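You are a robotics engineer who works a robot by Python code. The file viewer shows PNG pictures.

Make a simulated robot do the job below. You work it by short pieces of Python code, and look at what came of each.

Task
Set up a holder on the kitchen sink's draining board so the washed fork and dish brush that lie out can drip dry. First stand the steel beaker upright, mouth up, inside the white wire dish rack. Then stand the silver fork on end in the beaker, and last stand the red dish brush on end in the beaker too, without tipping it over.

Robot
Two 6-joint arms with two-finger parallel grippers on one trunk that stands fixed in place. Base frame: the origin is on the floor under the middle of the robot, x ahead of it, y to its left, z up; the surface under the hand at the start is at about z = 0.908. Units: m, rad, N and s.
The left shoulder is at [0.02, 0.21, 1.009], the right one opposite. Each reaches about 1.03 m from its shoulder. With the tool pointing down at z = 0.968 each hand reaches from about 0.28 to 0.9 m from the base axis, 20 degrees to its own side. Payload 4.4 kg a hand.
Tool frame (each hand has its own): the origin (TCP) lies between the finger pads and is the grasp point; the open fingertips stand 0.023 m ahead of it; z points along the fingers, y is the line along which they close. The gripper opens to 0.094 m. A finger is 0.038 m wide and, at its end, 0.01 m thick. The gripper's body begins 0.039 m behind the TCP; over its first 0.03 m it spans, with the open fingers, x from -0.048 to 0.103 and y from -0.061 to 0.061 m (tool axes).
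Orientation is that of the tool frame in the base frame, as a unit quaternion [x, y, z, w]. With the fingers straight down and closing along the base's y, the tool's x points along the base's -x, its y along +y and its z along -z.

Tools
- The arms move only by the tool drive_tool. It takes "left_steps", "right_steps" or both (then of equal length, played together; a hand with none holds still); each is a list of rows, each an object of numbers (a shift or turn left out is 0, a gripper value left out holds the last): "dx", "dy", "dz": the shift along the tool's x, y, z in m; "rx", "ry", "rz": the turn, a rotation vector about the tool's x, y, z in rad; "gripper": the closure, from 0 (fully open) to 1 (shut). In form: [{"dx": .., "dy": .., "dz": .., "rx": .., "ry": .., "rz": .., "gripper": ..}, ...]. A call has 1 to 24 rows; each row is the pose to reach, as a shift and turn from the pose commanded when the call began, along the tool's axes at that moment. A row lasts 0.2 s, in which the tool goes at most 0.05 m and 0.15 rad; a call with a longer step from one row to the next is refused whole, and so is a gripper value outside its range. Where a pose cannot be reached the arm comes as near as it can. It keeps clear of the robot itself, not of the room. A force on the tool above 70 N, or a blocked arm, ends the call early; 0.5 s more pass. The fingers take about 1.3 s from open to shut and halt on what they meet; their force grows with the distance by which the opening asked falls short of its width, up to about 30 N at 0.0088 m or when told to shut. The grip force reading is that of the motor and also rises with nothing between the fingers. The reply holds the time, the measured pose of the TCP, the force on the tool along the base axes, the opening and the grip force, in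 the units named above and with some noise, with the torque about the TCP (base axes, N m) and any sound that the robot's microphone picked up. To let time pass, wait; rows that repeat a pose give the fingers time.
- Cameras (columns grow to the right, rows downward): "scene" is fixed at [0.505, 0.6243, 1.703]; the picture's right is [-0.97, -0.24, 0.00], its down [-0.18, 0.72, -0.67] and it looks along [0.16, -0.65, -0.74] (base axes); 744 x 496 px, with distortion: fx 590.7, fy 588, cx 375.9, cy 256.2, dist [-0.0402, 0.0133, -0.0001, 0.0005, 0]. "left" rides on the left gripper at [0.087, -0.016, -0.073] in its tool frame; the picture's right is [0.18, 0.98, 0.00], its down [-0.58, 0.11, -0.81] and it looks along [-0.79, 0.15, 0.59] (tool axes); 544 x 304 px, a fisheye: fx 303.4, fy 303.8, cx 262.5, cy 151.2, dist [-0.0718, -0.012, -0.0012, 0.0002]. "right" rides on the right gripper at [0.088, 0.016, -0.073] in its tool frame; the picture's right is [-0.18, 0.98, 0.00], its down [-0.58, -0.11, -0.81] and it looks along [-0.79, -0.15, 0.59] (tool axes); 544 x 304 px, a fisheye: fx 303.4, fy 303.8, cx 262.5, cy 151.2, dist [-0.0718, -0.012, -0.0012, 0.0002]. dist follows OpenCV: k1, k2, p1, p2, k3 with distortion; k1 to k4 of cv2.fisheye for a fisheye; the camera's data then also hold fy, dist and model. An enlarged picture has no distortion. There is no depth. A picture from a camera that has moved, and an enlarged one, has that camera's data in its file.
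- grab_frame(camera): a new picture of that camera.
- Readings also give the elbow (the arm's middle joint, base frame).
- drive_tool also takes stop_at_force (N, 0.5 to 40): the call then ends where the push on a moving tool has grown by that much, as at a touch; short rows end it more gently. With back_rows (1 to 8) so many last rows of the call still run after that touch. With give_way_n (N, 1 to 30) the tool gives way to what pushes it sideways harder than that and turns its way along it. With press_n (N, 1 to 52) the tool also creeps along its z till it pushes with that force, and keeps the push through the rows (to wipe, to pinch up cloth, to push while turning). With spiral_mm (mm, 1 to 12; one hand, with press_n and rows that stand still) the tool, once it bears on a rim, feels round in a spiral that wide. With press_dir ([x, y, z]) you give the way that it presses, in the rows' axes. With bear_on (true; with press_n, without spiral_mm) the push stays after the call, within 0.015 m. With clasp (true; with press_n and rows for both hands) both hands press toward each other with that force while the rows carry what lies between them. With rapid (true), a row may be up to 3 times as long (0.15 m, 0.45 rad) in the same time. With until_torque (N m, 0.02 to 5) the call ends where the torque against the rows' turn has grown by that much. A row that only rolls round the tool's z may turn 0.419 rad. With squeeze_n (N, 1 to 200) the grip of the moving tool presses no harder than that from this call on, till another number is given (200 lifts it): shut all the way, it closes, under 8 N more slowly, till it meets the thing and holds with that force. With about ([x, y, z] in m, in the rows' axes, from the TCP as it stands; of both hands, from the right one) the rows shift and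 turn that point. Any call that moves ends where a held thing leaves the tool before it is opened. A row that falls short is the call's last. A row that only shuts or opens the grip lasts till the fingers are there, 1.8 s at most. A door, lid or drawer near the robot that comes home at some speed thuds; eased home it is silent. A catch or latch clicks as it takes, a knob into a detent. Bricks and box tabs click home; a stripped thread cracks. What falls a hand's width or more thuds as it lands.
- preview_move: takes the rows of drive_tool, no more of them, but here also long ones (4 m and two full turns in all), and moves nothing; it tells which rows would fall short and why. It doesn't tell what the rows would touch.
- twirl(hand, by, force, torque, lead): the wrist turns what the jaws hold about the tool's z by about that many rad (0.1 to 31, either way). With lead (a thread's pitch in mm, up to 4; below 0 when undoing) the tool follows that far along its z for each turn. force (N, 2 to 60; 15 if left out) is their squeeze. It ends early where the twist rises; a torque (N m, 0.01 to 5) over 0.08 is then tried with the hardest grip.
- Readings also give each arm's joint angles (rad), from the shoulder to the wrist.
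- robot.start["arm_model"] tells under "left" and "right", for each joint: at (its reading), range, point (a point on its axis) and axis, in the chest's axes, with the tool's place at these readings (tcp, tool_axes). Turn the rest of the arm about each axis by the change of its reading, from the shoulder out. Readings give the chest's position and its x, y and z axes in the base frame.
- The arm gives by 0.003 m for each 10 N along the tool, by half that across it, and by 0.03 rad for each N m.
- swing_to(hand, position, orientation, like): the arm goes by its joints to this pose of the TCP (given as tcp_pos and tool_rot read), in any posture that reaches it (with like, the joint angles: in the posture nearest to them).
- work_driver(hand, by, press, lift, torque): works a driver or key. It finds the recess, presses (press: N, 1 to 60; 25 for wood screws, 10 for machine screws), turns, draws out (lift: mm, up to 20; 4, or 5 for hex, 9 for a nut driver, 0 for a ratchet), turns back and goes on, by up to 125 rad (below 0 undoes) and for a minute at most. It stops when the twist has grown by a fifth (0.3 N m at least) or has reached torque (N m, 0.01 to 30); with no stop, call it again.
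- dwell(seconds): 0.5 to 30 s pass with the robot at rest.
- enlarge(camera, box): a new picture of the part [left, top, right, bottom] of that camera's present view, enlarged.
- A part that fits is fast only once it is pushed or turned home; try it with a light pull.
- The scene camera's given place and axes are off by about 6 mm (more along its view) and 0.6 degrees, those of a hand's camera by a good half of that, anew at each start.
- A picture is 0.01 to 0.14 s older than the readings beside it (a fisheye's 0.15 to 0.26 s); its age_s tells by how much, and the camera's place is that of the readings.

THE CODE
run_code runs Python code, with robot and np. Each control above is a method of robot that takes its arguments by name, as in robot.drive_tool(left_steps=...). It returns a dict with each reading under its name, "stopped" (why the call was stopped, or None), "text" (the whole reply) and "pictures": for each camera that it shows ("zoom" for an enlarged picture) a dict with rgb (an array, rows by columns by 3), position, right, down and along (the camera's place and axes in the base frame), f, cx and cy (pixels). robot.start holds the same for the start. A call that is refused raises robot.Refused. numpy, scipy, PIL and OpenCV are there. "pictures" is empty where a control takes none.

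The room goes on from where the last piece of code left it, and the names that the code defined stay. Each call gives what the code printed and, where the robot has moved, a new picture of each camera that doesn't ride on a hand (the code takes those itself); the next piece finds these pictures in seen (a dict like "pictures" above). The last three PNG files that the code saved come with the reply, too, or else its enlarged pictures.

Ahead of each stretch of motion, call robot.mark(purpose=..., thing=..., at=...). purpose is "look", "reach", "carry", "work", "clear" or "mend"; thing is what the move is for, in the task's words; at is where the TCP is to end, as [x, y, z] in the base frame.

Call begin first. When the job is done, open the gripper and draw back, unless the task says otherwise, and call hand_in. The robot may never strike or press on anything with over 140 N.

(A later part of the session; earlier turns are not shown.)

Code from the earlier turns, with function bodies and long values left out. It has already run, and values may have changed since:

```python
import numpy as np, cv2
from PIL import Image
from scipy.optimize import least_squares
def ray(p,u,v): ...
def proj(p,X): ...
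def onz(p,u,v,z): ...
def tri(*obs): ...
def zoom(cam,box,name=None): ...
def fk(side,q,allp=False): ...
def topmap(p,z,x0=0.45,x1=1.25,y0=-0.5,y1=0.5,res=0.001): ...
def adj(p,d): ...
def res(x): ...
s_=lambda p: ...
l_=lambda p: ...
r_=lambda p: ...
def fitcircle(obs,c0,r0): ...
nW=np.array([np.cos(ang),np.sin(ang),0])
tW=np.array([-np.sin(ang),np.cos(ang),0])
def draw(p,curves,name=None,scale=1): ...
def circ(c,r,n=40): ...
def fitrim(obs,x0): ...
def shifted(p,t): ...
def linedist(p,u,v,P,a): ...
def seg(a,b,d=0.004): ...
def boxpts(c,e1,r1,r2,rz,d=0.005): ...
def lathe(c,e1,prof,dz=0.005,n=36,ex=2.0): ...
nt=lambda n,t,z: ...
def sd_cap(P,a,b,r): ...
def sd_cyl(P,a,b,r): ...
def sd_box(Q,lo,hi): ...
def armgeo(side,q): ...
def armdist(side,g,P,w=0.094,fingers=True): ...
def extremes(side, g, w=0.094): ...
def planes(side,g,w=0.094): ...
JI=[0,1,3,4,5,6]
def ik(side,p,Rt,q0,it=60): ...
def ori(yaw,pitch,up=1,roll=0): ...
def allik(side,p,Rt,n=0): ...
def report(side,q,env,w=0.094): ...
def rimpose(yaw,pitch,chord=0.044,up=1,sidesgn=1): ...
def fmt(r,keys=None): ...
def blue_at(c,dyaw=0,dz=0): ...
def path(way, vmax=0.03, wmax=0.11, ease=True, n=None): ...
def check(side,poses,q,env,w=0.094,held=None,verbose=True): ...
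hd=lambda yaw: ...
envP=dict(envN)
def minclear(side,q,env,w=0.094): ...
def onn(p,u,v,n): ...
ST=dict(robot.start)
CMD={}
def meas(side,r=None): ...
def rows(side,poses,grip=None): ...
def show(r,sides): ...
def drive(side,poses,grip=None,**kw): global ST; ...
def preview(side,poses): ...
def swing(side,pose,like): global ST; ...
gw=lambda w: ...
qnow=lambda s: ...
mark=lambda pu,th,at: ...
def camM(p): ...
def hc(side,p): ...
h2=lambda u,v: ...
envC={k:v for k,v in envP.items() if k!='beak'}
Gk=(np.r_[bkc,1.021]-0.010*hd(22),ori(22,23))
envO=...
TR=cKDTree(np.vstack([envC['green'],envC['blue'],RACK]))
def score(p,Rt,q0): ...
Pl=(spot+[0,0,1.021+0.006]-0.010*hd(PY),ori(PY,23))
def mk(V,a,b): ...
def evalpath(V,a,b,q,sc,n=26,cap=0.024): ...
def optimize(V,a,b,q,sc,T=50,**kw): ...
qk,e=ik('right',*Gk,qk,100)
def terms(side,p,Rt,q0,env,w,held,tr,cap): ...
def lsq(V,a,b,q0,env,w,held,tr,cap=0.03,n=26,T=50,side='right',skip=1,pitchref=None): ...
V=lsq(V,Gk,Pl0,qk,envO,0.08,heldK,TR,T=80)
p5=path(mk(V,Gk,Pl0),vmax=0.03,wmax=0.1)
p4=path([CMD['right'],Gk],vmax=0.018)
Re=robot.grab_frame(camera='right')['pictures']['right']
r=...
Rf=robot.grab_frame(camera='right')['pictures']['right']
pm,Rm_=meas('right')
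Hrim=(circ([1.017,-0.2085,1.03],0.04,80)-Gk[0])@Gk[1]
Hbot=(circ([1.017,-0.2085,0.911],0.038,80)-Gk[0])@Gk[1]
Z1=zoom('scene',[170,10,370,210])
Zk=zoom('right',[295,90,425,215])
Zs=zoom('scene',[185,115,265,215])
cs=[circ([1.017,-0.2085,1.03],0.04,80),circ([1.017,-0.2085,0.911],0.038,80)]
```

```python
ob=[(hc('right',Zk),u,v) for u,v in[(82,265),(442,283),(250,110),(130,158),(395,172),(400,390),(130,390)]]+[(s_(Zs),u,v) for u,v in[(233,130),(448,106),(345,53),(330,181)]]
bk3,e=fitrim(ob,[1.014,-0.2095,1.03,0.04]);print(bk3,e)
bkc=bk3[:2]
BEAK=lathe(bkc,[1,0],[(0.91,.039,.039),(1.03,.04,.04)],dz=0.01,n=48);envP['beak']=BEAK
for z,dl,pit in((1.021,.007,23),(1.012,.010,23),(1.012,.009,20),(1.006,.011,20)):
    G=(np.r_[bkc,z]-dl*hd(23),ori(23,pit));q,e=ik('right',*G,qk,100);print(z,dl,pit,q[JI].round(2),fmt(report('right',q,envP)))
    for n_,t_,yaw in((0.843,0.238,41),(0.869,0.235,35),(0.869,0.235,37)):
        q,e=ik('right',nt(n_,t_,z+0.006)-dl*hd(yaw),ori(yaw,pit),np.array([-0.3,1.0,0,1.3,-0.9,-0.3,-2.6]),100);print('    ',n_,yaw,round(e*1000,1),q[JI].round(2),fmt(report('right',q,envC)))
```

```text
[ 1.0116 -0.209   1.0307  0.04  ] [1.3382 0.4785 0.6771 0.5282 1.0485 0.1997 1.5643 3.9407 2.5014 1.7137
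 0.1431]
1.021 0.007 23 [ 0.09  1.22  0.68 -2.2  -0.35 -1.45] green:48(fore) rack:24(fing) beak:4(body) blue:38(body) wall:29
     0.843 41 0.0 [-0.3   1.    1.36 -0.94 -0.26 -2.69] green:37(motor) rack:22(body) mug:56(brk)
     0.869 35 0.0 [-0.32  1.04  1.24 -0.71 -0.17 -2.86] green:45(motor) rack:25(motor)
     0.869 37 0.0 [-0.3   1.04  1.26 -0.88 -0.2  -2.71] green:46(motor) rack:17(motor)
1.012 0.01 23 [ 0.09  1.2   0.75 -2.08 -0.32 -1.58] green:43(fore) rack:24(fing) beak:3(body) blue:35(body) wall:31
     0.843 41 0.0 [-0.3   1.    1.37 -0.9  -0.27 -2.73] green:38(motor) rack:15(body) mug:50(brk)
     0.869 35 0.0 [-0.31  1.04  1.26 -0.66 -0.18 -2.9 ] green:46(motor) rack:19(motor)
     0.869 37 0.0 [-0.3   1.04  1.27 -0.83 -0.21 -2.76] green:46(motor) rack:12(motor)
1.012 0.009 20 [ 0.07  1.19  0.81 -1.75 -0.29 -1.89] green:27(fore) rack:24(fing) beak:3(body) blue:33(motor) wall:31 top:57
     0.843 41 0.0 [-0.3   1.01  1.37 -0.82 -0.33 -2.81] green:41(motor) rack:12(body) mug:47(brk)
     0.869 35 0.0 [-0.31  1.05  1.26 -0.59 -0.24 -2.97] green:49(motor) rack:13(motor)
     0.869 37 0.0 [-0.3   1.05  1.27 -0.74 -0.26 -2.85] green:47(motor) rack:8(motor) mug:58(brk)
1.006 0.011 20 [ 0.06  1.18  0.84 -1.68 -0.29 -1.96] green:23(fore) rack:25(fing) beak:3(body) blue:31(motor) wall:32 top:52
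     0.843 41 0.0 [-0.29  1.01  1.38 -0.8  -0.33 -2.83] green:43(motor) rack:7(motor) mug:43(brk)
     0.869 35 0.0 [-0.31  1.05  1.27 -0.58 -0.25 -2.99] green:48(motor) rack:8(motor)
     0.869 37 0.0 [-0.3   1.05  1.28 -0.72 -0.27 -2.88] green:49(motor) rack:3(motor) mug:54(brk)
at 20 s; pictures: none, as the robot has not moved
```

```python
Gk=(np.r_[bkc,1.012]-0.0105*hd(22),ori(22,25))
cur=CMD['right']
w=[cur,(np.array([0.962,-0.212,1.115]),ori(30,23)),(Gk[0]-0.028*hd(22)+[0,0,0.045],ori(24,25)),Gk]
p6=path(w,vmax=0.02)
q=check('right',p6,qnow('right'),envP)
```

```text
0 [ 0.956 -0.177  1.169] e0.0 dq0.01 [ 0.05  1.05  0.66 -2.33 -0.69 -1.35] green:56(fore) blue:38(fing) cab:54
1 [ 0.956 -0.186  1.159] e0.0 dq0.07 [ 0.06  1.03  0.73 -2.3  -0.63 -1.38] blue:31(fing)
2 [ 0.958 -0.197  1.144] e0.0 dq0.07 [ 0.06  1.02  0.79 -2.26 -0.57 -1.42] blue:25(fing)
3 [ 0.96  -0.206  1.129] e0.0 dq0.06 [ 0.07  1.01  0.84 -2.23 -0.51 -1.45] blue:26(fing)
4 [ 0.963 -0.213  1.112] e0.0 dq0.06 [ 0.08  1.01  0.88 -2.2  -0.45 -1.49] beak:55(fing) blue:26(fing)
5 [ 0.966 -0.218  1.094] e0.0 dq0.05 [ 0.08  1.02  0.9  -2.18 -0.4  -1.5 ] beak:38(fing) blue:32(fing)
6 [ 0.97  -0.222  1.076] e0.0 dq0.04 [ 0.08  1.04  0.9  -2.17 -0.36 -1.5 ] rack:58(fing) beak:22(fing) blue:34(fing)
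7 [ 0.975 -0.223  1.059] e0.0 dq0.03 [ 0.09  1.06  0.9  -2.15 -0.33 -1.52] rack:51(fing) beak:13(fing) blue:36(fing) wall:55
8 [ 0.982 -0.222  1.042] e0.0 dq0.03 [ 0.09  1.1   0.87 -2.13 -0.31 -1.53] green:59(fore) rack:44(fing) beak:8(fing) blue:34(body) wall:48
9 [ 0.992 -0.219  1.026] e0.0 dq0.07 [ 0.09  1.14  0.81 -2.18 -0.31 -1.48] green:56(elbow) rack:34(fing) beak:6(fing) blue:32(body) wall:41
10 [ 0.999 -0.215  1.015] e0.0 dq0.08 [ 0.09  1.19  0.73 -2.25 -0.33 -1.4 ] green:52(fore) rack:26(fing) beak:7(fing) blue:33(body) wall:34
11 [ 1.002 -0.213  1.012] e0.0 dq0.03 [ 0.09  1.21  0.69 -2.28 -0.34 -1.37] green:50(fore) rack:24(fing) beak:4(body) blue:34(body) wall:32
WORST green:50(fore) rack:24(fing) beak:4(body) blue:25(fing) cab:54 wall:32
at 20 s; pictures: none, as the robot has not moved
```

```python
mark('mend','steel beaker',Gk[0])
r=drive('right',p6,grip=0.0)
Re=robot.grab_frame(camera='right')['pictures']['right']
Image.fromarray(draw(hc('right',Re),[circ(np.r_[bkc,1.0305],0.04,80)],scale=2)).save('o.png')
Z1=zoom('scene',[180,90,300,210],'z1.png')
```

```text
t 22.6 stopped: None
right [ 1.0009 -0.2136  1.01  ] err [-1.  -0.7 -2. ] rot [0.  0.2 0. ] F [-0.5, 0.5, -0.1] T [-0.01, -0.05, 0.02] w 0.0942 g 0.0 q [0.094, 1.201, 0.0, 0.719, -2.257, -0.33, -1.395]
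["right joints allow a turn about the tool's z of: [4.363, -1.571]"]
at 23 s; pictures: scene, o.png, z1.png
```

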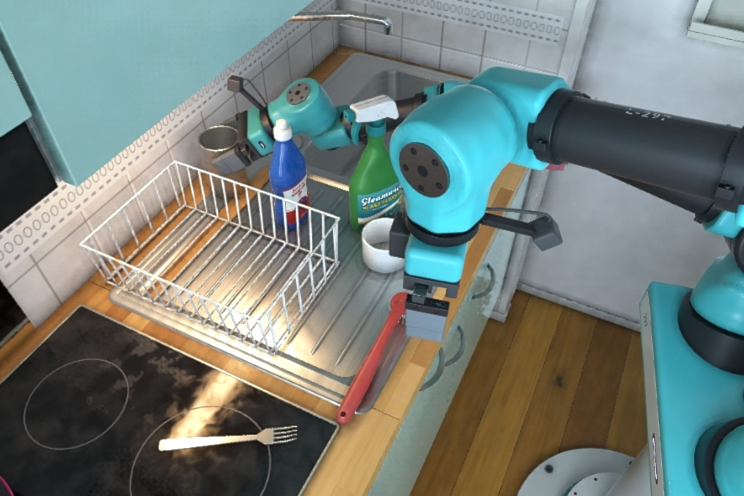

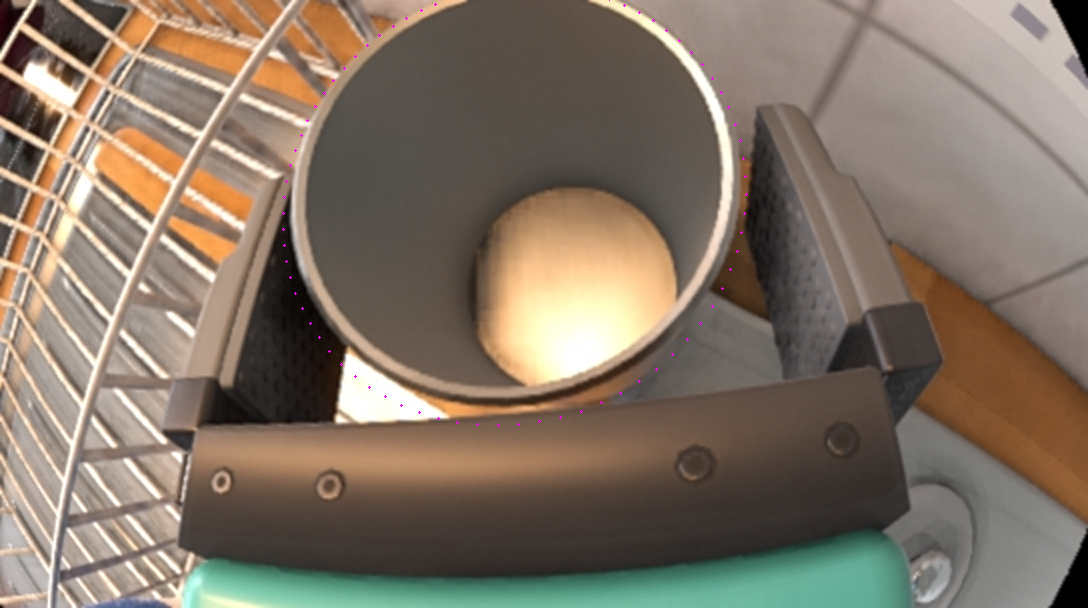

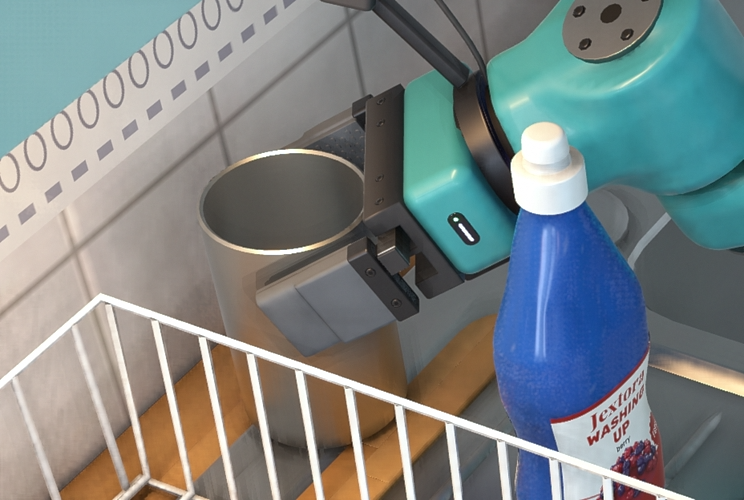

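```python
Zk=zoom('right',[130,0,390,215],'zk.png')
ob=[(hc('right',Re),*h2(u,v)) for u,v in[(291,205),(739,175),(505,403),(345,70),(690,50),(345,335),(670,330)]]
def fitrim_r(obs,x0,r):
    def f(x):
        return np.array([np.min(np.hypot(*(proj(p,circ(x[:3],r,1440))-[u,v]).T))/p['f']*1000 for p,u,v in obs])
    s=least_squares(f,x0,diff_step=2e-4,x_scale=0.01);return s.x,s.fun
b4,e=fitrim_r(ob,[1.014,-0.208,1.03],0.04);print(b4,e)
pm,Rm_=meas('right');print('delta',(b4-pm)@hd(22),'lat',(b4-pm)@hd(112),'tool',(b4-pm)@Rm_)
print(fitrim_r([(s_(Z1),u,v) for u,v in[(198,207),(290,149),(272,254),(225,168),(220,240),(340,160)]],b4,0.04))
```

```text
[ 1.0151 -0.2077  1.0272] [2.9152 1.0167 3.3027 0.9002 0.2586 4.5031 1.538 ]
delta 0.015330596385220108 lat 0.00014517388888821687 tool [ 0.0221 -0.0002  0.0066]
(array([ 1.0246, -0.223 ,  1.0196]), array([0.4226, 0.6405, 0.8742, 0.7169, 0.5908, 0.8901]))
at 23 s; pictures: zk.png
```

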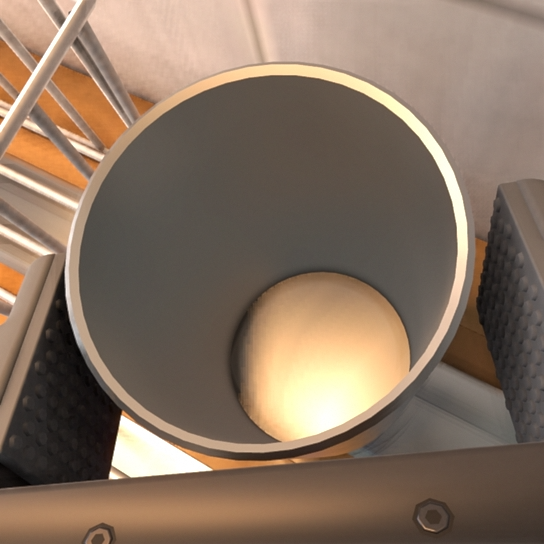

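```python
Gk=(Gk[0]+0.0055*hd(22)+[0,0,0.0005],Gk[1])
r=drive('right',[Gk,Gk,Gk],grip=[0.0,0.0,1.0])
Rg0=robot.grab_frame(camera='right')['pictures']['right'];Zk0=zoom('right',[130,0,390,215]);Zs0=zoom('scene',[180,100,290,210])
r=drive('right',[(Gk[0]+[0,0,dz],Gk[1]) for dz in(0.002,0.004,0.006,0.006,0.006,0.006)])
Zk1=zoom('right',[130,0,390,215]);Zs1=zoom('scene',[180,100,290,210])
Image.fromarray(np.hstack([Zk0['rgb'],Zk1['rgb']])).save('o1.png');Image.fromarray(np.hstack([Zs0['rgb'],Zs1['rgb']])).save('o2.png')
```

```text
t 24.4 stopped: None
right [ 1.0051 -0.2122  1.0122] err [-1.9 -1.3 -0.3] rot [-0.1  0.  -0. ] F [0.6, 0.2, 0.3] T [-0.02, -0.01, -0.02] w 0.0739 g 29.3 q [0.098, 1.232, 0.0, 0.634, -2.358, -0.365, -1.288]
["right joints allow a turn about the tool's z of: [4.363, -1.745]"]
t 25.7 stopped: None
right [ 1.0052 -0.2102  1.0175] err [-1.8  0.7 -1. ] rot [-0.   0.2 -0.1] F [-0.2, -0.4, -1.2] T [-0.02, 0.01, 0.01] w 0.0739 g 29.3 q [0.098, 1.246, 0.0, 0.581, -2.424, -0.396, -1.215]
["right joints allow a turn about the tool's z of: [4.189, -1.745]"]
at 26 s; pictures: scene, o1.png, o2.png
```

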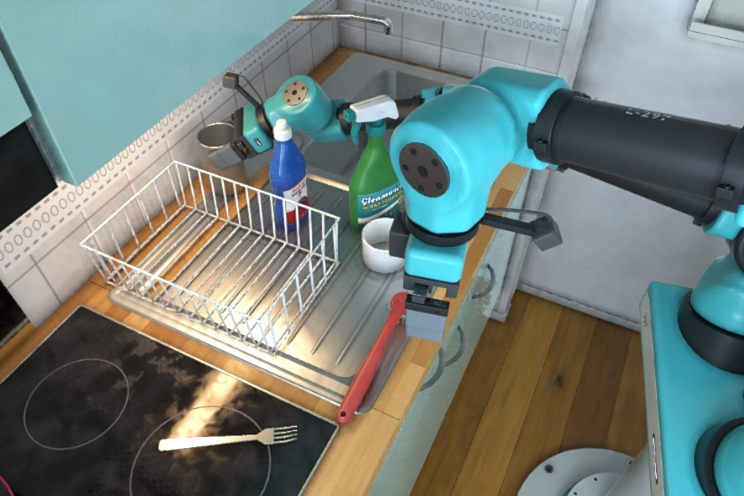

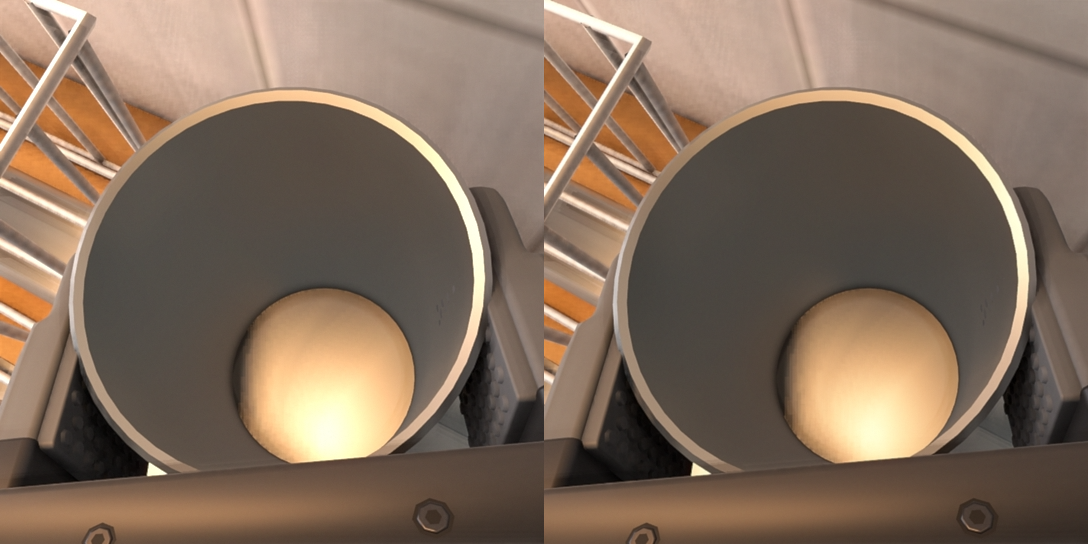

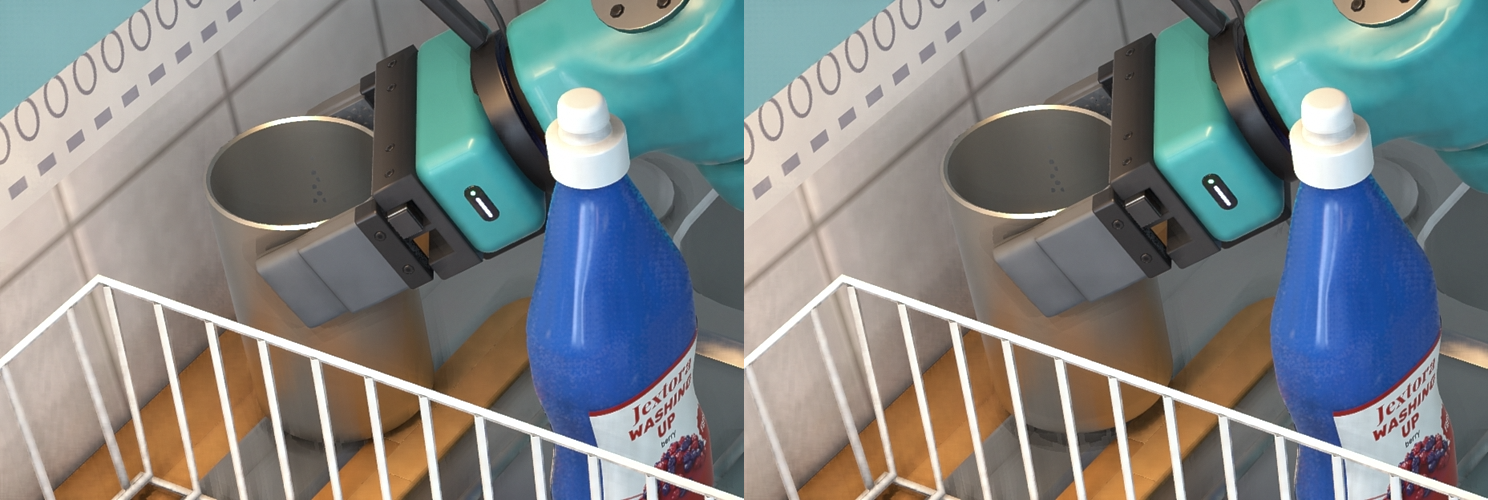

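```python
mark('carry','steel beaker',Pl[0])
r=drive('right',[(Gk[0]+[-dx,0,dz],Gk[1]) for dx,dz in((0,0.007),(0,0.008),(0.0005,0.010),(0.001,0.013),(0.002,0.016),(0.002,0.018))],squeeze_n=14)
Zk2=zoom('right',[130,0,390,215]);Zs2=zoom('scene',[180,100,290,210])
Image.fromarray(np.hstack([Zk1['rgb'],Zk2['rgb']])).save('o1.png');Image.fromarray(np.hstack([Zs1['rgb'],Zs2['rgb']])).save('o2.png')
```

```text
t 27.2 stopped: None
right [ 1.0049 -0.2113  1.031 ] err [-0.1 -0.4  0.5] rot [0.  0.2 0. ] F [0.1, -0.1, -1.1] T [-0.04, 0.04, 0.01] w 0.0744 g 15.8 q [0.096, 1.229, 0.0, 0.585, -2.45, -0.405, -1.187]
["right joints allow a turn about the tool's z of: [4.189, -1.745]"]
at 27 s; pictures: scene, o1.png, o2.png
```

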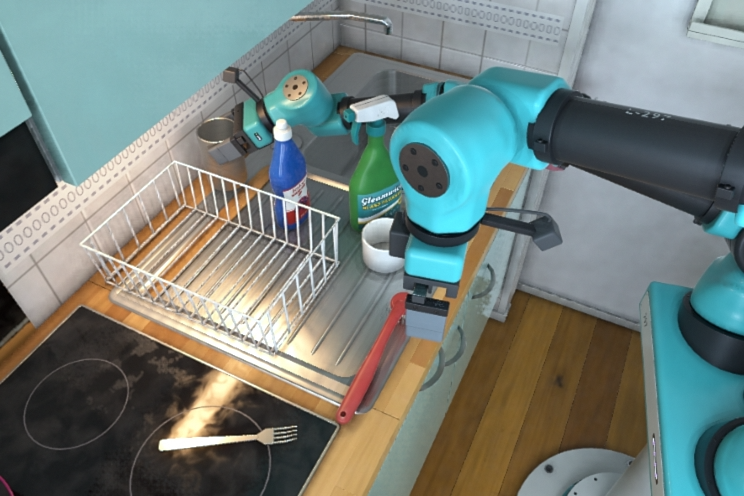

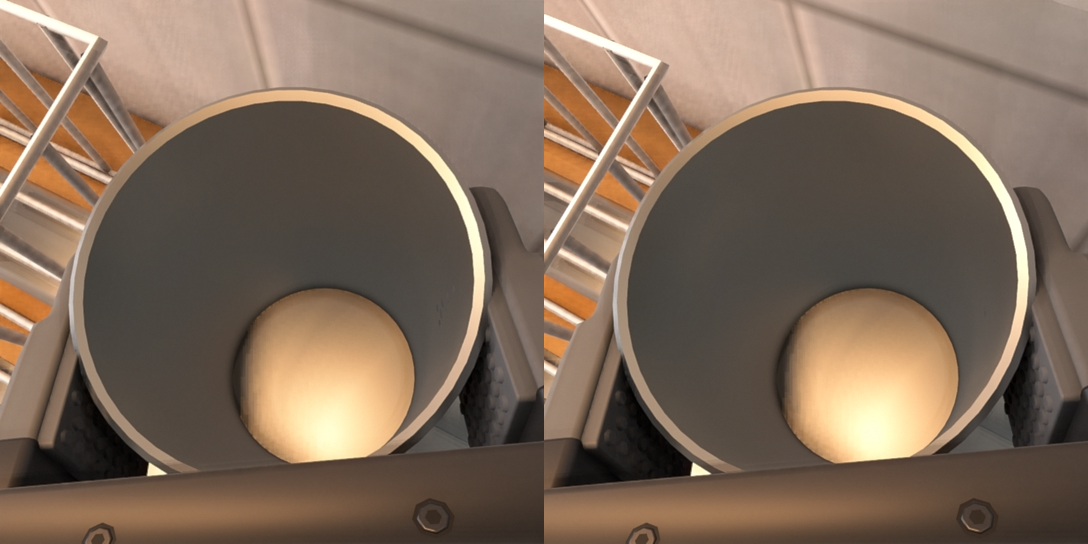

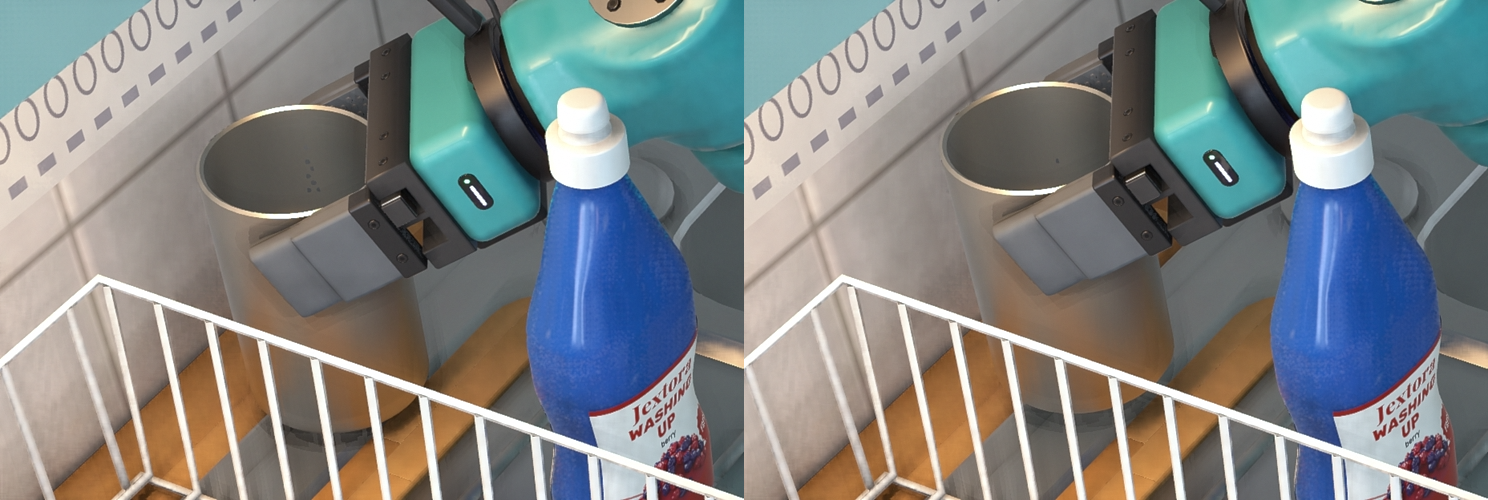

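```python
pm,Rm_=meas('right');Zc_=hc('right',Zk2)
b5,e=fitrim_r([(Zc_,u,v) for u,v in[(70,300),(491,280),(285,88),(130,155),(430,140),(125,432),(440,420)]],pm+[0.01,0.004,0.018],0.0395);print(b5,e)
f5,e=fitrim_r([(Zc_,u,v) for u,v in[(240,378),(414,378),(325,289),(265,315),(388,313),(385,442)]],b5-[0,0,0.115],0.0335);print(f5,e)
print('rim rel',b5-pm,'delta',(b5-pm)@hd(22),(b5-pm)@hd(112),'floor-rim',f5-b5)
# floor with fixed depth
fl=np.array([onz(Zc_,u,v,b5[2]-0.116) for u,v in[(240,378),(414,378),(325,289),(265,315),(388,313),(385,442)]])
s=least_squares(lambda x:np.linalg.norm(fl[:,:2]-x[:2],axis=1)-x[2],[b5[0],b5[1],0.034]);print('floor',s.x,s.x[:2]-b5[:2])
rimT=(b5-pm)@Rm_
heldK=(lathe(b5[:2],[1,0],[(b5[2]-0.12,.038,.038),(b5[2],.04,.04)],dz=0.015,n=16)-pm)@Rm_
for n_,t_,yaw in((0.843,0.238,40),(0.843,0.238,42),(0.869,0.235,33),(0.869,0.235,35),(0.869,0.225,35),(0.869,0.235,37)):
    Rt=ori(yaw,25);p=nt(n_,t_,0.916+0.12)-Rt@rimT
    q,e=ik('right',p,Rt,np.array([-0.3,1.0,0,1.3,-0.9,-0.3,-2.6]),100);print(n_,t_,yaw,p,round(e*1000,1),q[JI].round(2),fmt(report('right',q,envC)))
```

```text
[ 1.0126 -0.2123  1.0493] [2.2269 2.1681 1.2656 5.4747 3.1766 6.4114 5.5014]
[ 1.0134 -0.2145  0.945 ] [1.5431 2.1738 1.2129 0.9312 0.2438 1.9823]
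rim rel [ 0.0077 -0.001   0.0183] delta 0.006781904085463678 -0.0038392503195457573 floor-rim [ 0.0008 -0.0022 -0.1043]
floor [ 1.0152 -0.213   0.0355] [ 0.0026 -0.0007]
0.843 0.238 40 [0.8661 0.0607 1.0177] 0.0 [-0.31  1.    1.36 -0.9  -0.22 -2.72] green:44(motor) rack:15(body) mug:58(brk)
0.843 0.238 42 [0.8662 0.0604 1.0177] 0.0 [-0.29  1.01  1.36 -1.04 -0.25 -2.61] green:43(motor) rack:16(body) mug:48(brk)
0.869 0.235 33 [0.8909 0.0534 1.0177] 6.0 [-0.34  1.05  1.21 -0.5  -0.1  -3.  ] green:53(motor) rack:29(motor)
0.869 0.235 35 [0.8909 0.0532 1.0177] 0.0 [-0.32  1.05  1.24 -0.73 -0.14 -2.83] green:51(motor) rack:21(motor)
0.869 0.225 35 [0.8889 0.0434 1.0177] 0.0 [-0.31  1.03  1.27 -0.74 -0.15 -2.83] green:42(motor) rack:21(motor)
0.869 0.235 37 [0.8909 0.0529 1.0177] 0.0 [-0.3   1.05  1.26 -0.92 -0.17 -2.68] green:51(motor) rack:13(motor)
at 27 s; pictures: none, as the robot has not moved
```

```python
def circfit(p,uvs,z):
    P=np.array([onz(p,u,v,z) for u,v in uvs]);s=least_squares(lambda x:np.linalg.norm(P[:,:2]-x[:2],axis=1)-x[2],[*P[:,:2].mean(0),0.035]);return s.x,np.abs(s.fun).max()
x,e=circfit(Zc_,[(70,300),(491,280),(285,88),(130,155),(430,140),(125,432),(440,420)],pm[2]+0.0178);print(x,e)
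b5=np.r_[x[:2],pm[2]+0.0178];print('delta',(b5-pm)@hd(22),(b5-pm)@hd(112))
x,e=circfit(Zc_,[(240,378),(414,378),(325,289),(265,315),(388,313),(385,442)],b5[2]-0.116);print(x,e,x[:2]-b5[:2])
rimT=(b5-pm)@Rm_;print(rimT);rimT[1]=0
heldK=(lathe(b5[:2],[1,0],[(b5[2]-0.12,.038,.038),(b5[2],.04,.04)],dz=0.015,n=16)-pm)@Rm_
spot=nt(0.843,0.238,0);PY=41;Rt=ori(PY,25)
Pl=(spot+[0,0,0.916+0.12]-Rt@rimT,Rt);Pl0=(Pl[0]+[0,0,0.014],Rt)
cur=CMD['right']
V2=V.copy();V2[0]=[0.997,-0.213,1.08,25/500,24/500]
V2=lsq(V2,cur,Pl0,qnow('right'),envO,0.075,heldK,TR,T=80)
p5=path(mk(V2,cur,Pl0),vmax=0.03,wmax=0.1);print(len(p5))
q=check('right',p5+[Pl],qnow('right'),envC,w=0.075,held=heldK)
```

```text
[ 1.0128 -0.212   0.0397] 0.0006221146412176692
delta 0.007088028985584221 -0.0036630037407385033
[ 1.0153 -0.213   0.0356] 0.0004339086524159236 [ 0.0024 -0.0009]
[ 0.0191  0.0036 -0.0012]
8.386407284506172
[[ 0.9928 -0.2142  1.0799 25.6665 23.8595]
 [ 0.9657 -0.1889  1.1553 34.2773 24.6186]
 [ 0.9269 -0.1037  1.1889 46.2932 27.0301]
 [ 0.8745 -0.051   1.1716 43.5975 37.3246]
 [ 0.7978 -0.0246  1.1871 46.678  39.8343]
 [ 0.7864  0.0181  1.1827 39.8094 35.6216]
 [ 0.8284  0.0604  1.1154 45.8445 28.8273]]
24
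0 [ 1.004 -0.212  1.037] e0.0 dq0.01 [ 0.09  1.22  0.58 -2.44 -0.41 -1.2 ] green:51(elbow) rack:36(fing) blue:39(body) wall:36 H-rack:48
1 [ 0.999 -0.214  1.058] e0.0 dq0.03 [ 0.09  1.19  0.61 -2.41 -0.44 -1.23] green:54(elbow) rack:44(fing) blue:43(body) wall:40 H-rack:50
2 [ 0.991 -0.214  1.086] e0.0 dq0.06 [ 0.09  1.16  0.61 -2.42 -0.49 -1.23] blue:49(body) wall:46 H-rack:51
3 [ 0.983 -0.209  1.113] e0.0 dq0.07 [ 0.08  1.14  0.58 -2.46 -0.57 -1.19] blue:46(body) wall:54 H-rack:48
4 [ 0.974 -0.199  1.139] e0.0 dq0.08 [ 0.07  1.12  0.54 -2.5  -0.64 -1.16] blue:45(body) H-rack:44
5 [ 0.962 -0.184  1.16 ] e0.0 dq0.07 [ 0.05  1.1   0.54 -2.5  -0.71 -1.16] green:59(fore) blue:41(body) H-rack:48
6 [ 0.952 -0.161  1.174] e0.0 dq0.08 [ 0.03  1.1   0.51 -2.51 -0.79 -1.17] green:49(fore) blue:42(body) cab:47 H-rack:53 H-blue:47
7 [ 0.943 -0.136  1.183] e0.0 dq0.06 [ 0.01  1.1   0.5  -2.51 -0.84 -1.17] green:37(fore) blue:37(box) cab:37 H-blue:39
8 [ 0.931 -0.11   1.189] e0.0 dq0.09 [-0.02  1.06  0.59 -2.51 -0.83 -1.2 ] green:30(fore) blue:38(box) cab:31 H-blue:35
9 [ 0.915 -0.087  1.186] e0.0 dq0.16 [-0.05  0.99  0.74 -2.54 -0.75 -1.18] green:28(fore) blue:39(box) cab:29 H-blue:31
10 [ 0.896 -0.067  1.177] e0.0 dq0.12 [-0.09  0.94  0.84 -2.66 -0.71 -1.08] green:23(brk) blue:39(box) cab:25 H-rack:56 H-blue:26
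11 [ 0.873 -0.05   1.172] e0.0 dq0.10 [-0.11  0.89  0.95 -2.75 -0.67 -1.  ] green:22(brk) blue:51(box) cab:22 H-rack:52 H-blue:29
12 [ 0.846 -0.042  1.176] e0.0 dq0.13 [-0.13  0.82  1.07 -2.75 -0.63 -1.  ] green:22(brk) cab:21 H-rack:57 H-blue:39
13 [ 0.819 -0.035  1.183] e0.0 dq0.11 [-0.15  0.76  1.18 -2.75 -0.61 -1.02] green:25(brk) cab:26 H-blue:55
14 [ 0.796 -0.021  1.187] e0.0 dq0.09 [-0.17  0.71  1.27 -2.74 -0.57 -1.02] green:30(brk) cab:28
15 [0.788 0.004 1.185] e0.0 dq0.15 [-0.21  0.7   1.34 -2.75 -0.42 -0.94] green:28(brk) cab:31
16 [0.789 0.03  1.176] e0.0 dq0.15 [-0.24  0.71  1.4  -2.6  -0.3  -1.05] green:27(brk) cab:42 H-rack:55
17 [0.802 0.046 1.157] e0.0 dq0.33 [-0.26  0.76  1.43 -2.29 -0.25 -1.38] green:30(brk) H-rack:38
18 [0.817 0.057 1.134] e0.0 dq0.29 [-0.27  0.81  1.42 -2.02 -0.25 -1.67] green:39(motor) H-rack:26
19 [0.831 0.06  1.11 ] e0.0 dq0.25 [-0.27  0.86  1.41 -1.78 -0.26 -1.91] green:41(motor) H-rack:37
20 [0.845 0.06  1.084] e0.0 dq0.24 [-0.28  0.9   1.4  -1.53 -0.25 -2.15] green:40(motor) rack:55(box) H-rack:51
21 [0.857 0.059 1.058] e0.0 dq0.23 [-0.29  0.95  1.38 -1.3  -0.24 -2.36] green:39(motor) rack:41(box) H-rack:47
22 [0.866 0.058 1.039] e0.0 dq0.18 [-0.29  0.98  1.36 -1.12 -0.23 -2.52] green:39(motor) rack:33(motor) H-rack:44
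23 [0.868 0.057 1.032] e0.0 dq0.06 [-0.3   0.99  1.35 -1.06 -0.23 -2.58] green:39(motor) rack:28(motor) H-rack:43
24 [0.868 0.057 1.018] e0.0 dq0.06 [-0.29  1.01  1.35 -1.   -0.24 -2.64] green:41(motor) rack:18(body) mug:51(brk) H-rack:42
WORST green:22(brk) rack:18(body) mug:51(brk) blue:37(box) cab:21 wall:36 H-rack:26 H-blue:26
at 27 s; pictures: none, as the robot has not moved
```

```python
Rh=robot.grab_frame(camera='right')['pictures']['right'];Zh2=zoom('right',[130,0,390,215])
print({k:v for k,v in Zh2.items() if k!='rgb'});print({k:v for k,v in Rh.items() if k!='rgb'})
def rewarp(src,dst):
    h,w=dst['rgb'].shape[:2];U,Vv=np.meshgrid(np.arange(w),np.arange(h))
    d=((U-dst['cx'])/dst['f'])[...,None]*np.array(dst['right'])+((Vv-dst['cy'])/dst['f'])[...,None]*np.array(dst['down'])+np.array(dst['along'])
    uv=proj(src,d.reshape(-1,3)+src['position']).astype(np.float32);return cv2.remap(src['rgb'],uv[:,0].reshape(h,w),uv[:,1].reshape(h,w),cv2.INTER_CUBIC)
wimg=rewarp(Rh,Zh2)
pm,Rm_=meas('right');tp=lambda pts:np.array(pts)@Rm_.T+pm
wd=ST['right_width']/2
edges=[tp(seg([-.019,s*wd,.023],[.019,s*wd,.023],.002)) for s in(-1,1)]+[tp(seg([.019,s*wd,.023],[.019,s*wd,-.03],.002)) for s in(-1,1)]+[circ(b5,0.0397,80)]
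Image.fromarray(np.hstack([draw(hc('right',Zh2),edges),wimg])).save('o1.png')
g=lambda a:cv2.cvtColor(a,cv2.COLOR_RGB2GRAY).astype(np.float32)
print(cv2.phaseCorrelate(g(Zh2['rgb'])[60:500,30:520],g(wimg)[60:500,30:520]))
```

```text
{'position': array([ 0.9844, -0.2386,  1.138 ]), 'right': array([ 0.2947, -0.941 , -0.1664]), 'down': array([-0.9469, -0.2643, -0.1832]), 'along': array([ 0.1284,  0.2116, -0.9689]), 'f': 514.3, 'cx': 278.1, 'cy': 370.6, 'age_s': 0.209}
{'position': array([ 0.9844, -0.2386,  1.138 ]), 'right': array([ 0.2947, -0.941 , -0.1664]), 'down': array([-0.9469, -0.2643, -0.1832]), 'along': array([ 0.1284,  0.2116, -0.9689]), 'f': 303.4, 'cx': 262.5, 'cy': 151.2, 'fy': 303.8, 'dist': array([-0.0718, -0.012 , -0.0012,  0.0002]), 'model': 'fisheye', 'age_s': 0.209}
((-0.7466304675012339, -0.42762374398412817), 0.8248872350056966)
at 27 s; pictures: o1.png
```

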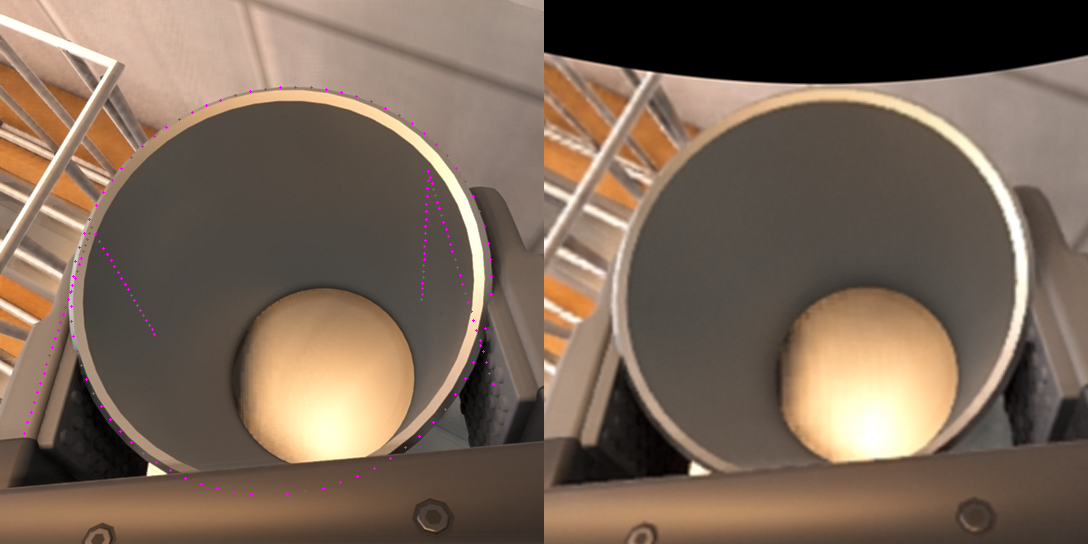

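```python
preview('right',p5)
mark('carry','steel beaker',Pl[0])
r=drive('right',p5)
Zk3=zoom('right',[130,0,390,215]);Zs3=zoom('scene',[160,170,340,350])
Ri=robot.grab_frame(camera='right')['pictures']['right']
Image.fromarray(Ri['rgb']).resize((1088,608),Image.LANCZOS).save('r.png')
Image.fromarray(np.hstack([Zk2['rgb'],Zk3['rgb']])).save('o1.png');Image.fromarray(Zs3['rgb']).save('o2.png')
```

```text
every row is in reach
t 32.4 stopped: None
right [0.8675 0.056  1.0314] err [-0.9 -1.5 -0.8] rot [-0.1  0.2  0. ] F [-0.3, -0.1, -1.8] T [0.01, -0.01, -0.04] w 0.0741 g 14.7 q [-0.293, 0.99, 0.0, 1.358, -1.066, -0.229, -2.569]
["right joints allow a turn about the tool's z of: [5.585, -0.349]"]
at 32 s; pictures: scene, r.png, o1.png, o2.png
```

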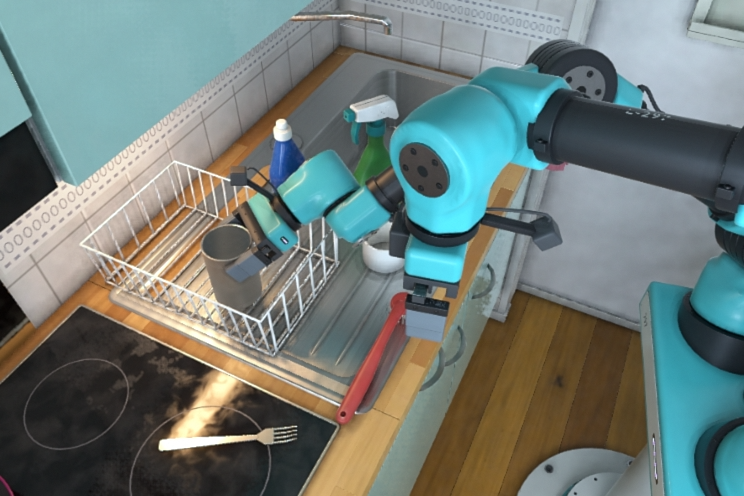

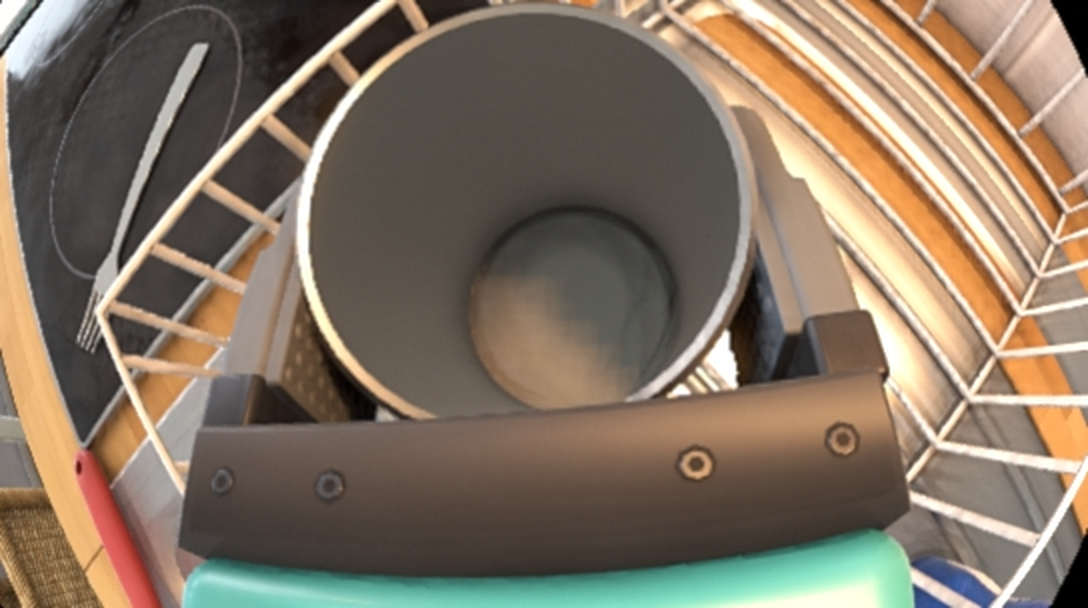

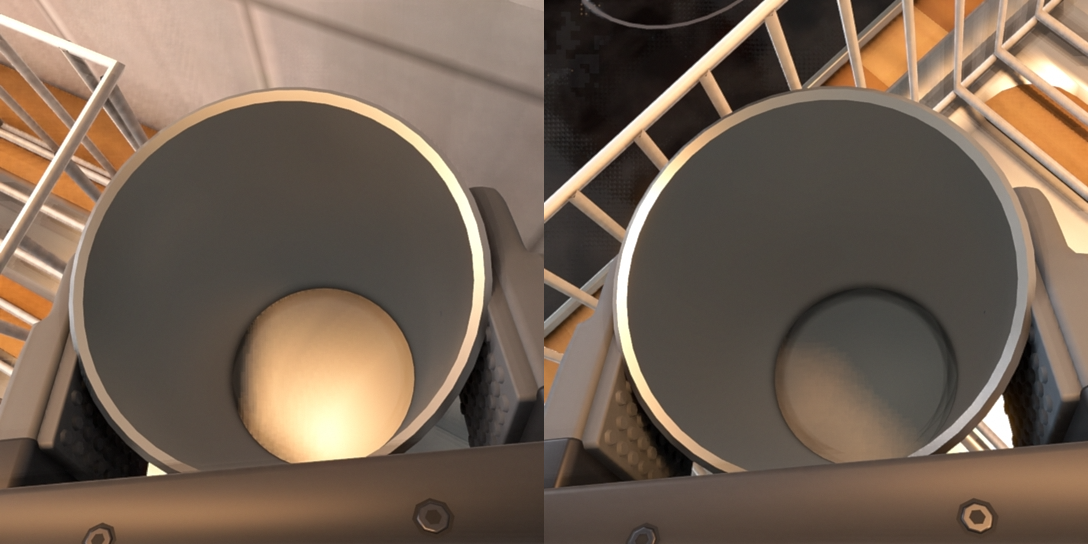

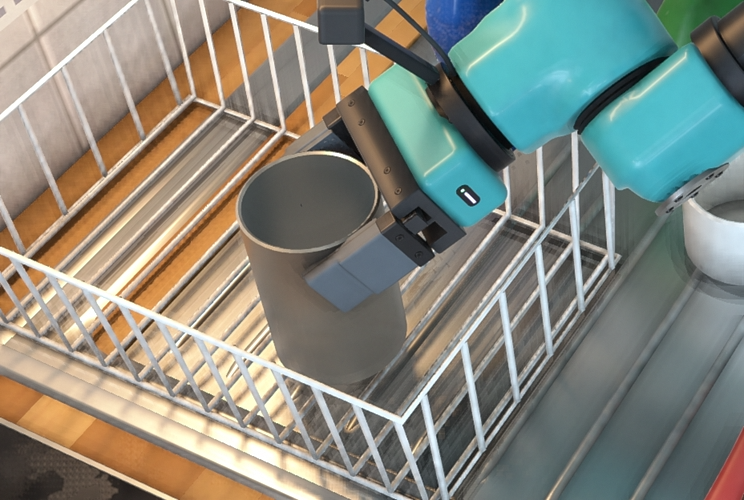

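```python
pm,Rm_=meas('right');c=pm+Rm_@rimT;print(c,c@nW,c@tW)
Zs4=zoom('scene',[185,215,285,325])
x,e=circfit(s_(Zs3),[(237,208),(380,193),(315,152),(300,254),(258,168),(256,241),(360,163)],c[2]);print(x,e,x[:2]@nW[:2],x[:2]@tW[:2])
wires=[seg(nt(n_,0.1,0.9135),nt(n_,0.31,0.9135),0.006) for n_ in(0.790,0.8168,0.843,0.869,0.895)]
Image.fromarray(draw(s_(Zs4),wires+[circ(c,0.04,60),circ(c-[0,0,0.12],0.037,60)])).save('o.png')
```

```text
[0.8728 0.0606 1.0492] 0.8424128050520711 0.23639154208783014
[0.8771 0.0619 0.0397] 0.0019408243594487284 0.8463091942825816 0.2384532320146307
at 32 s; pictures: o.png
```

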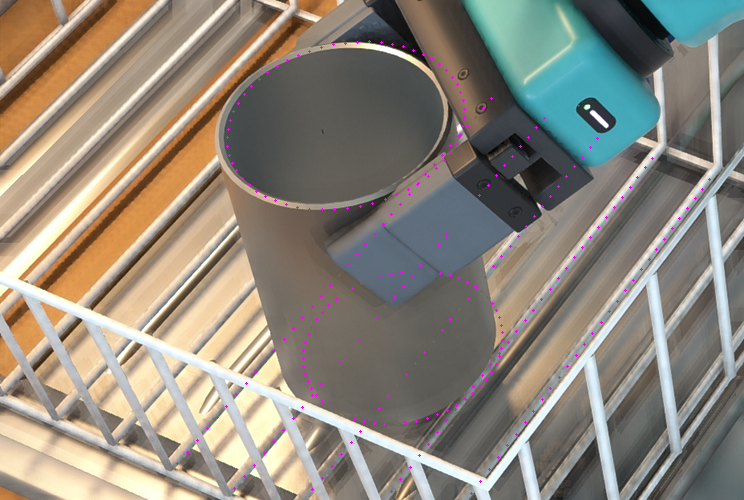

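```python
p0,Rt=CMD['right'];sh=-0.0035*nW
ps=[(p0+sh*min(1,dz/0.006)+[0,0,-dz],Rt) for dz in np.arange(1,12)*0.002]
r=drive('right',ps,stop_at_force=3)
Zs4=zoom('scene',[185,215,285,325],'o.png')
```

```text
t 34.7 stopped: stopped in row 9 (right hand): the force on the tool changed by as much as was asked; the commanded pose now lies on the row's line, as far along as the tool got
right [0.8658 0.0589 1.0178] err [0.8 0.7 7.6] rot [-0.1  0.2  0. ] F [0.8, 1.3, 0.9] T [-0.03, 0.01, 0.02] w 0.074 g 15.1 q [-0.298, 0.998, 0.0, 1.368, -0.984, -0.237, -2.651]
["right joints allow a turn about the tool's z of: [5.585, -0.349]", "stopped in row 9 (right hand): the force on the tool changed by as much as was asked; the commanded pose now lies on the row's line, as far along as the tool got"]
at 35 s; pictures: scene, o.png
```

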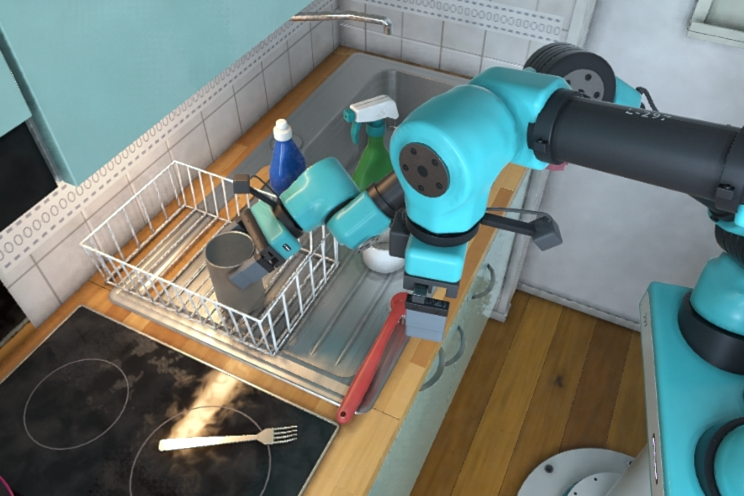

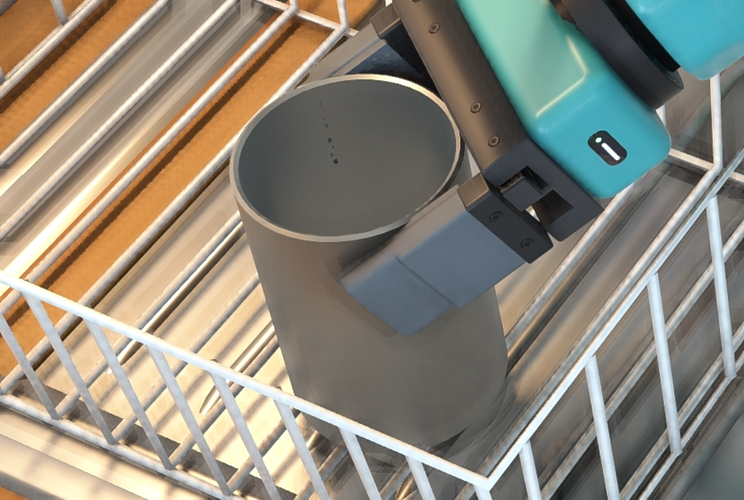

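```python
CMD['right']=(np.r_[(p0+sh)[:2],1.0178],Rt)
mark('clear','steel beaker',CMD['right'][0])
r=drive('right',[CMD['right']],grip=0.0)
Zs5=zoom('scene',[185,215,285,325],'o.png')
Rj=robot.grab_frame(camera='right')['pictures']['right']
Image.fromarray(Rj['rgb']).resize((1088,608),Image.LANCZOS).save('r.png')
```

```text
t 35.5 stopped: None
right [0.8658 0.0589 1.0176] err [ 0.8  0.7 -0.2] rot [-0.2  0.2  0.1] F [0.8, 0.2, -0.3] T [0.01, -0.01, -0.02] w 0.094 g 0.0 q [-0.298, 0.998, 0.0, 1.368, -0.984, -0.236, -2.651]
["right joints allow a turn about the tool's z of: [5.585, -0.349]"]
at 36 s; pictures: scene, o.png, r.png
```

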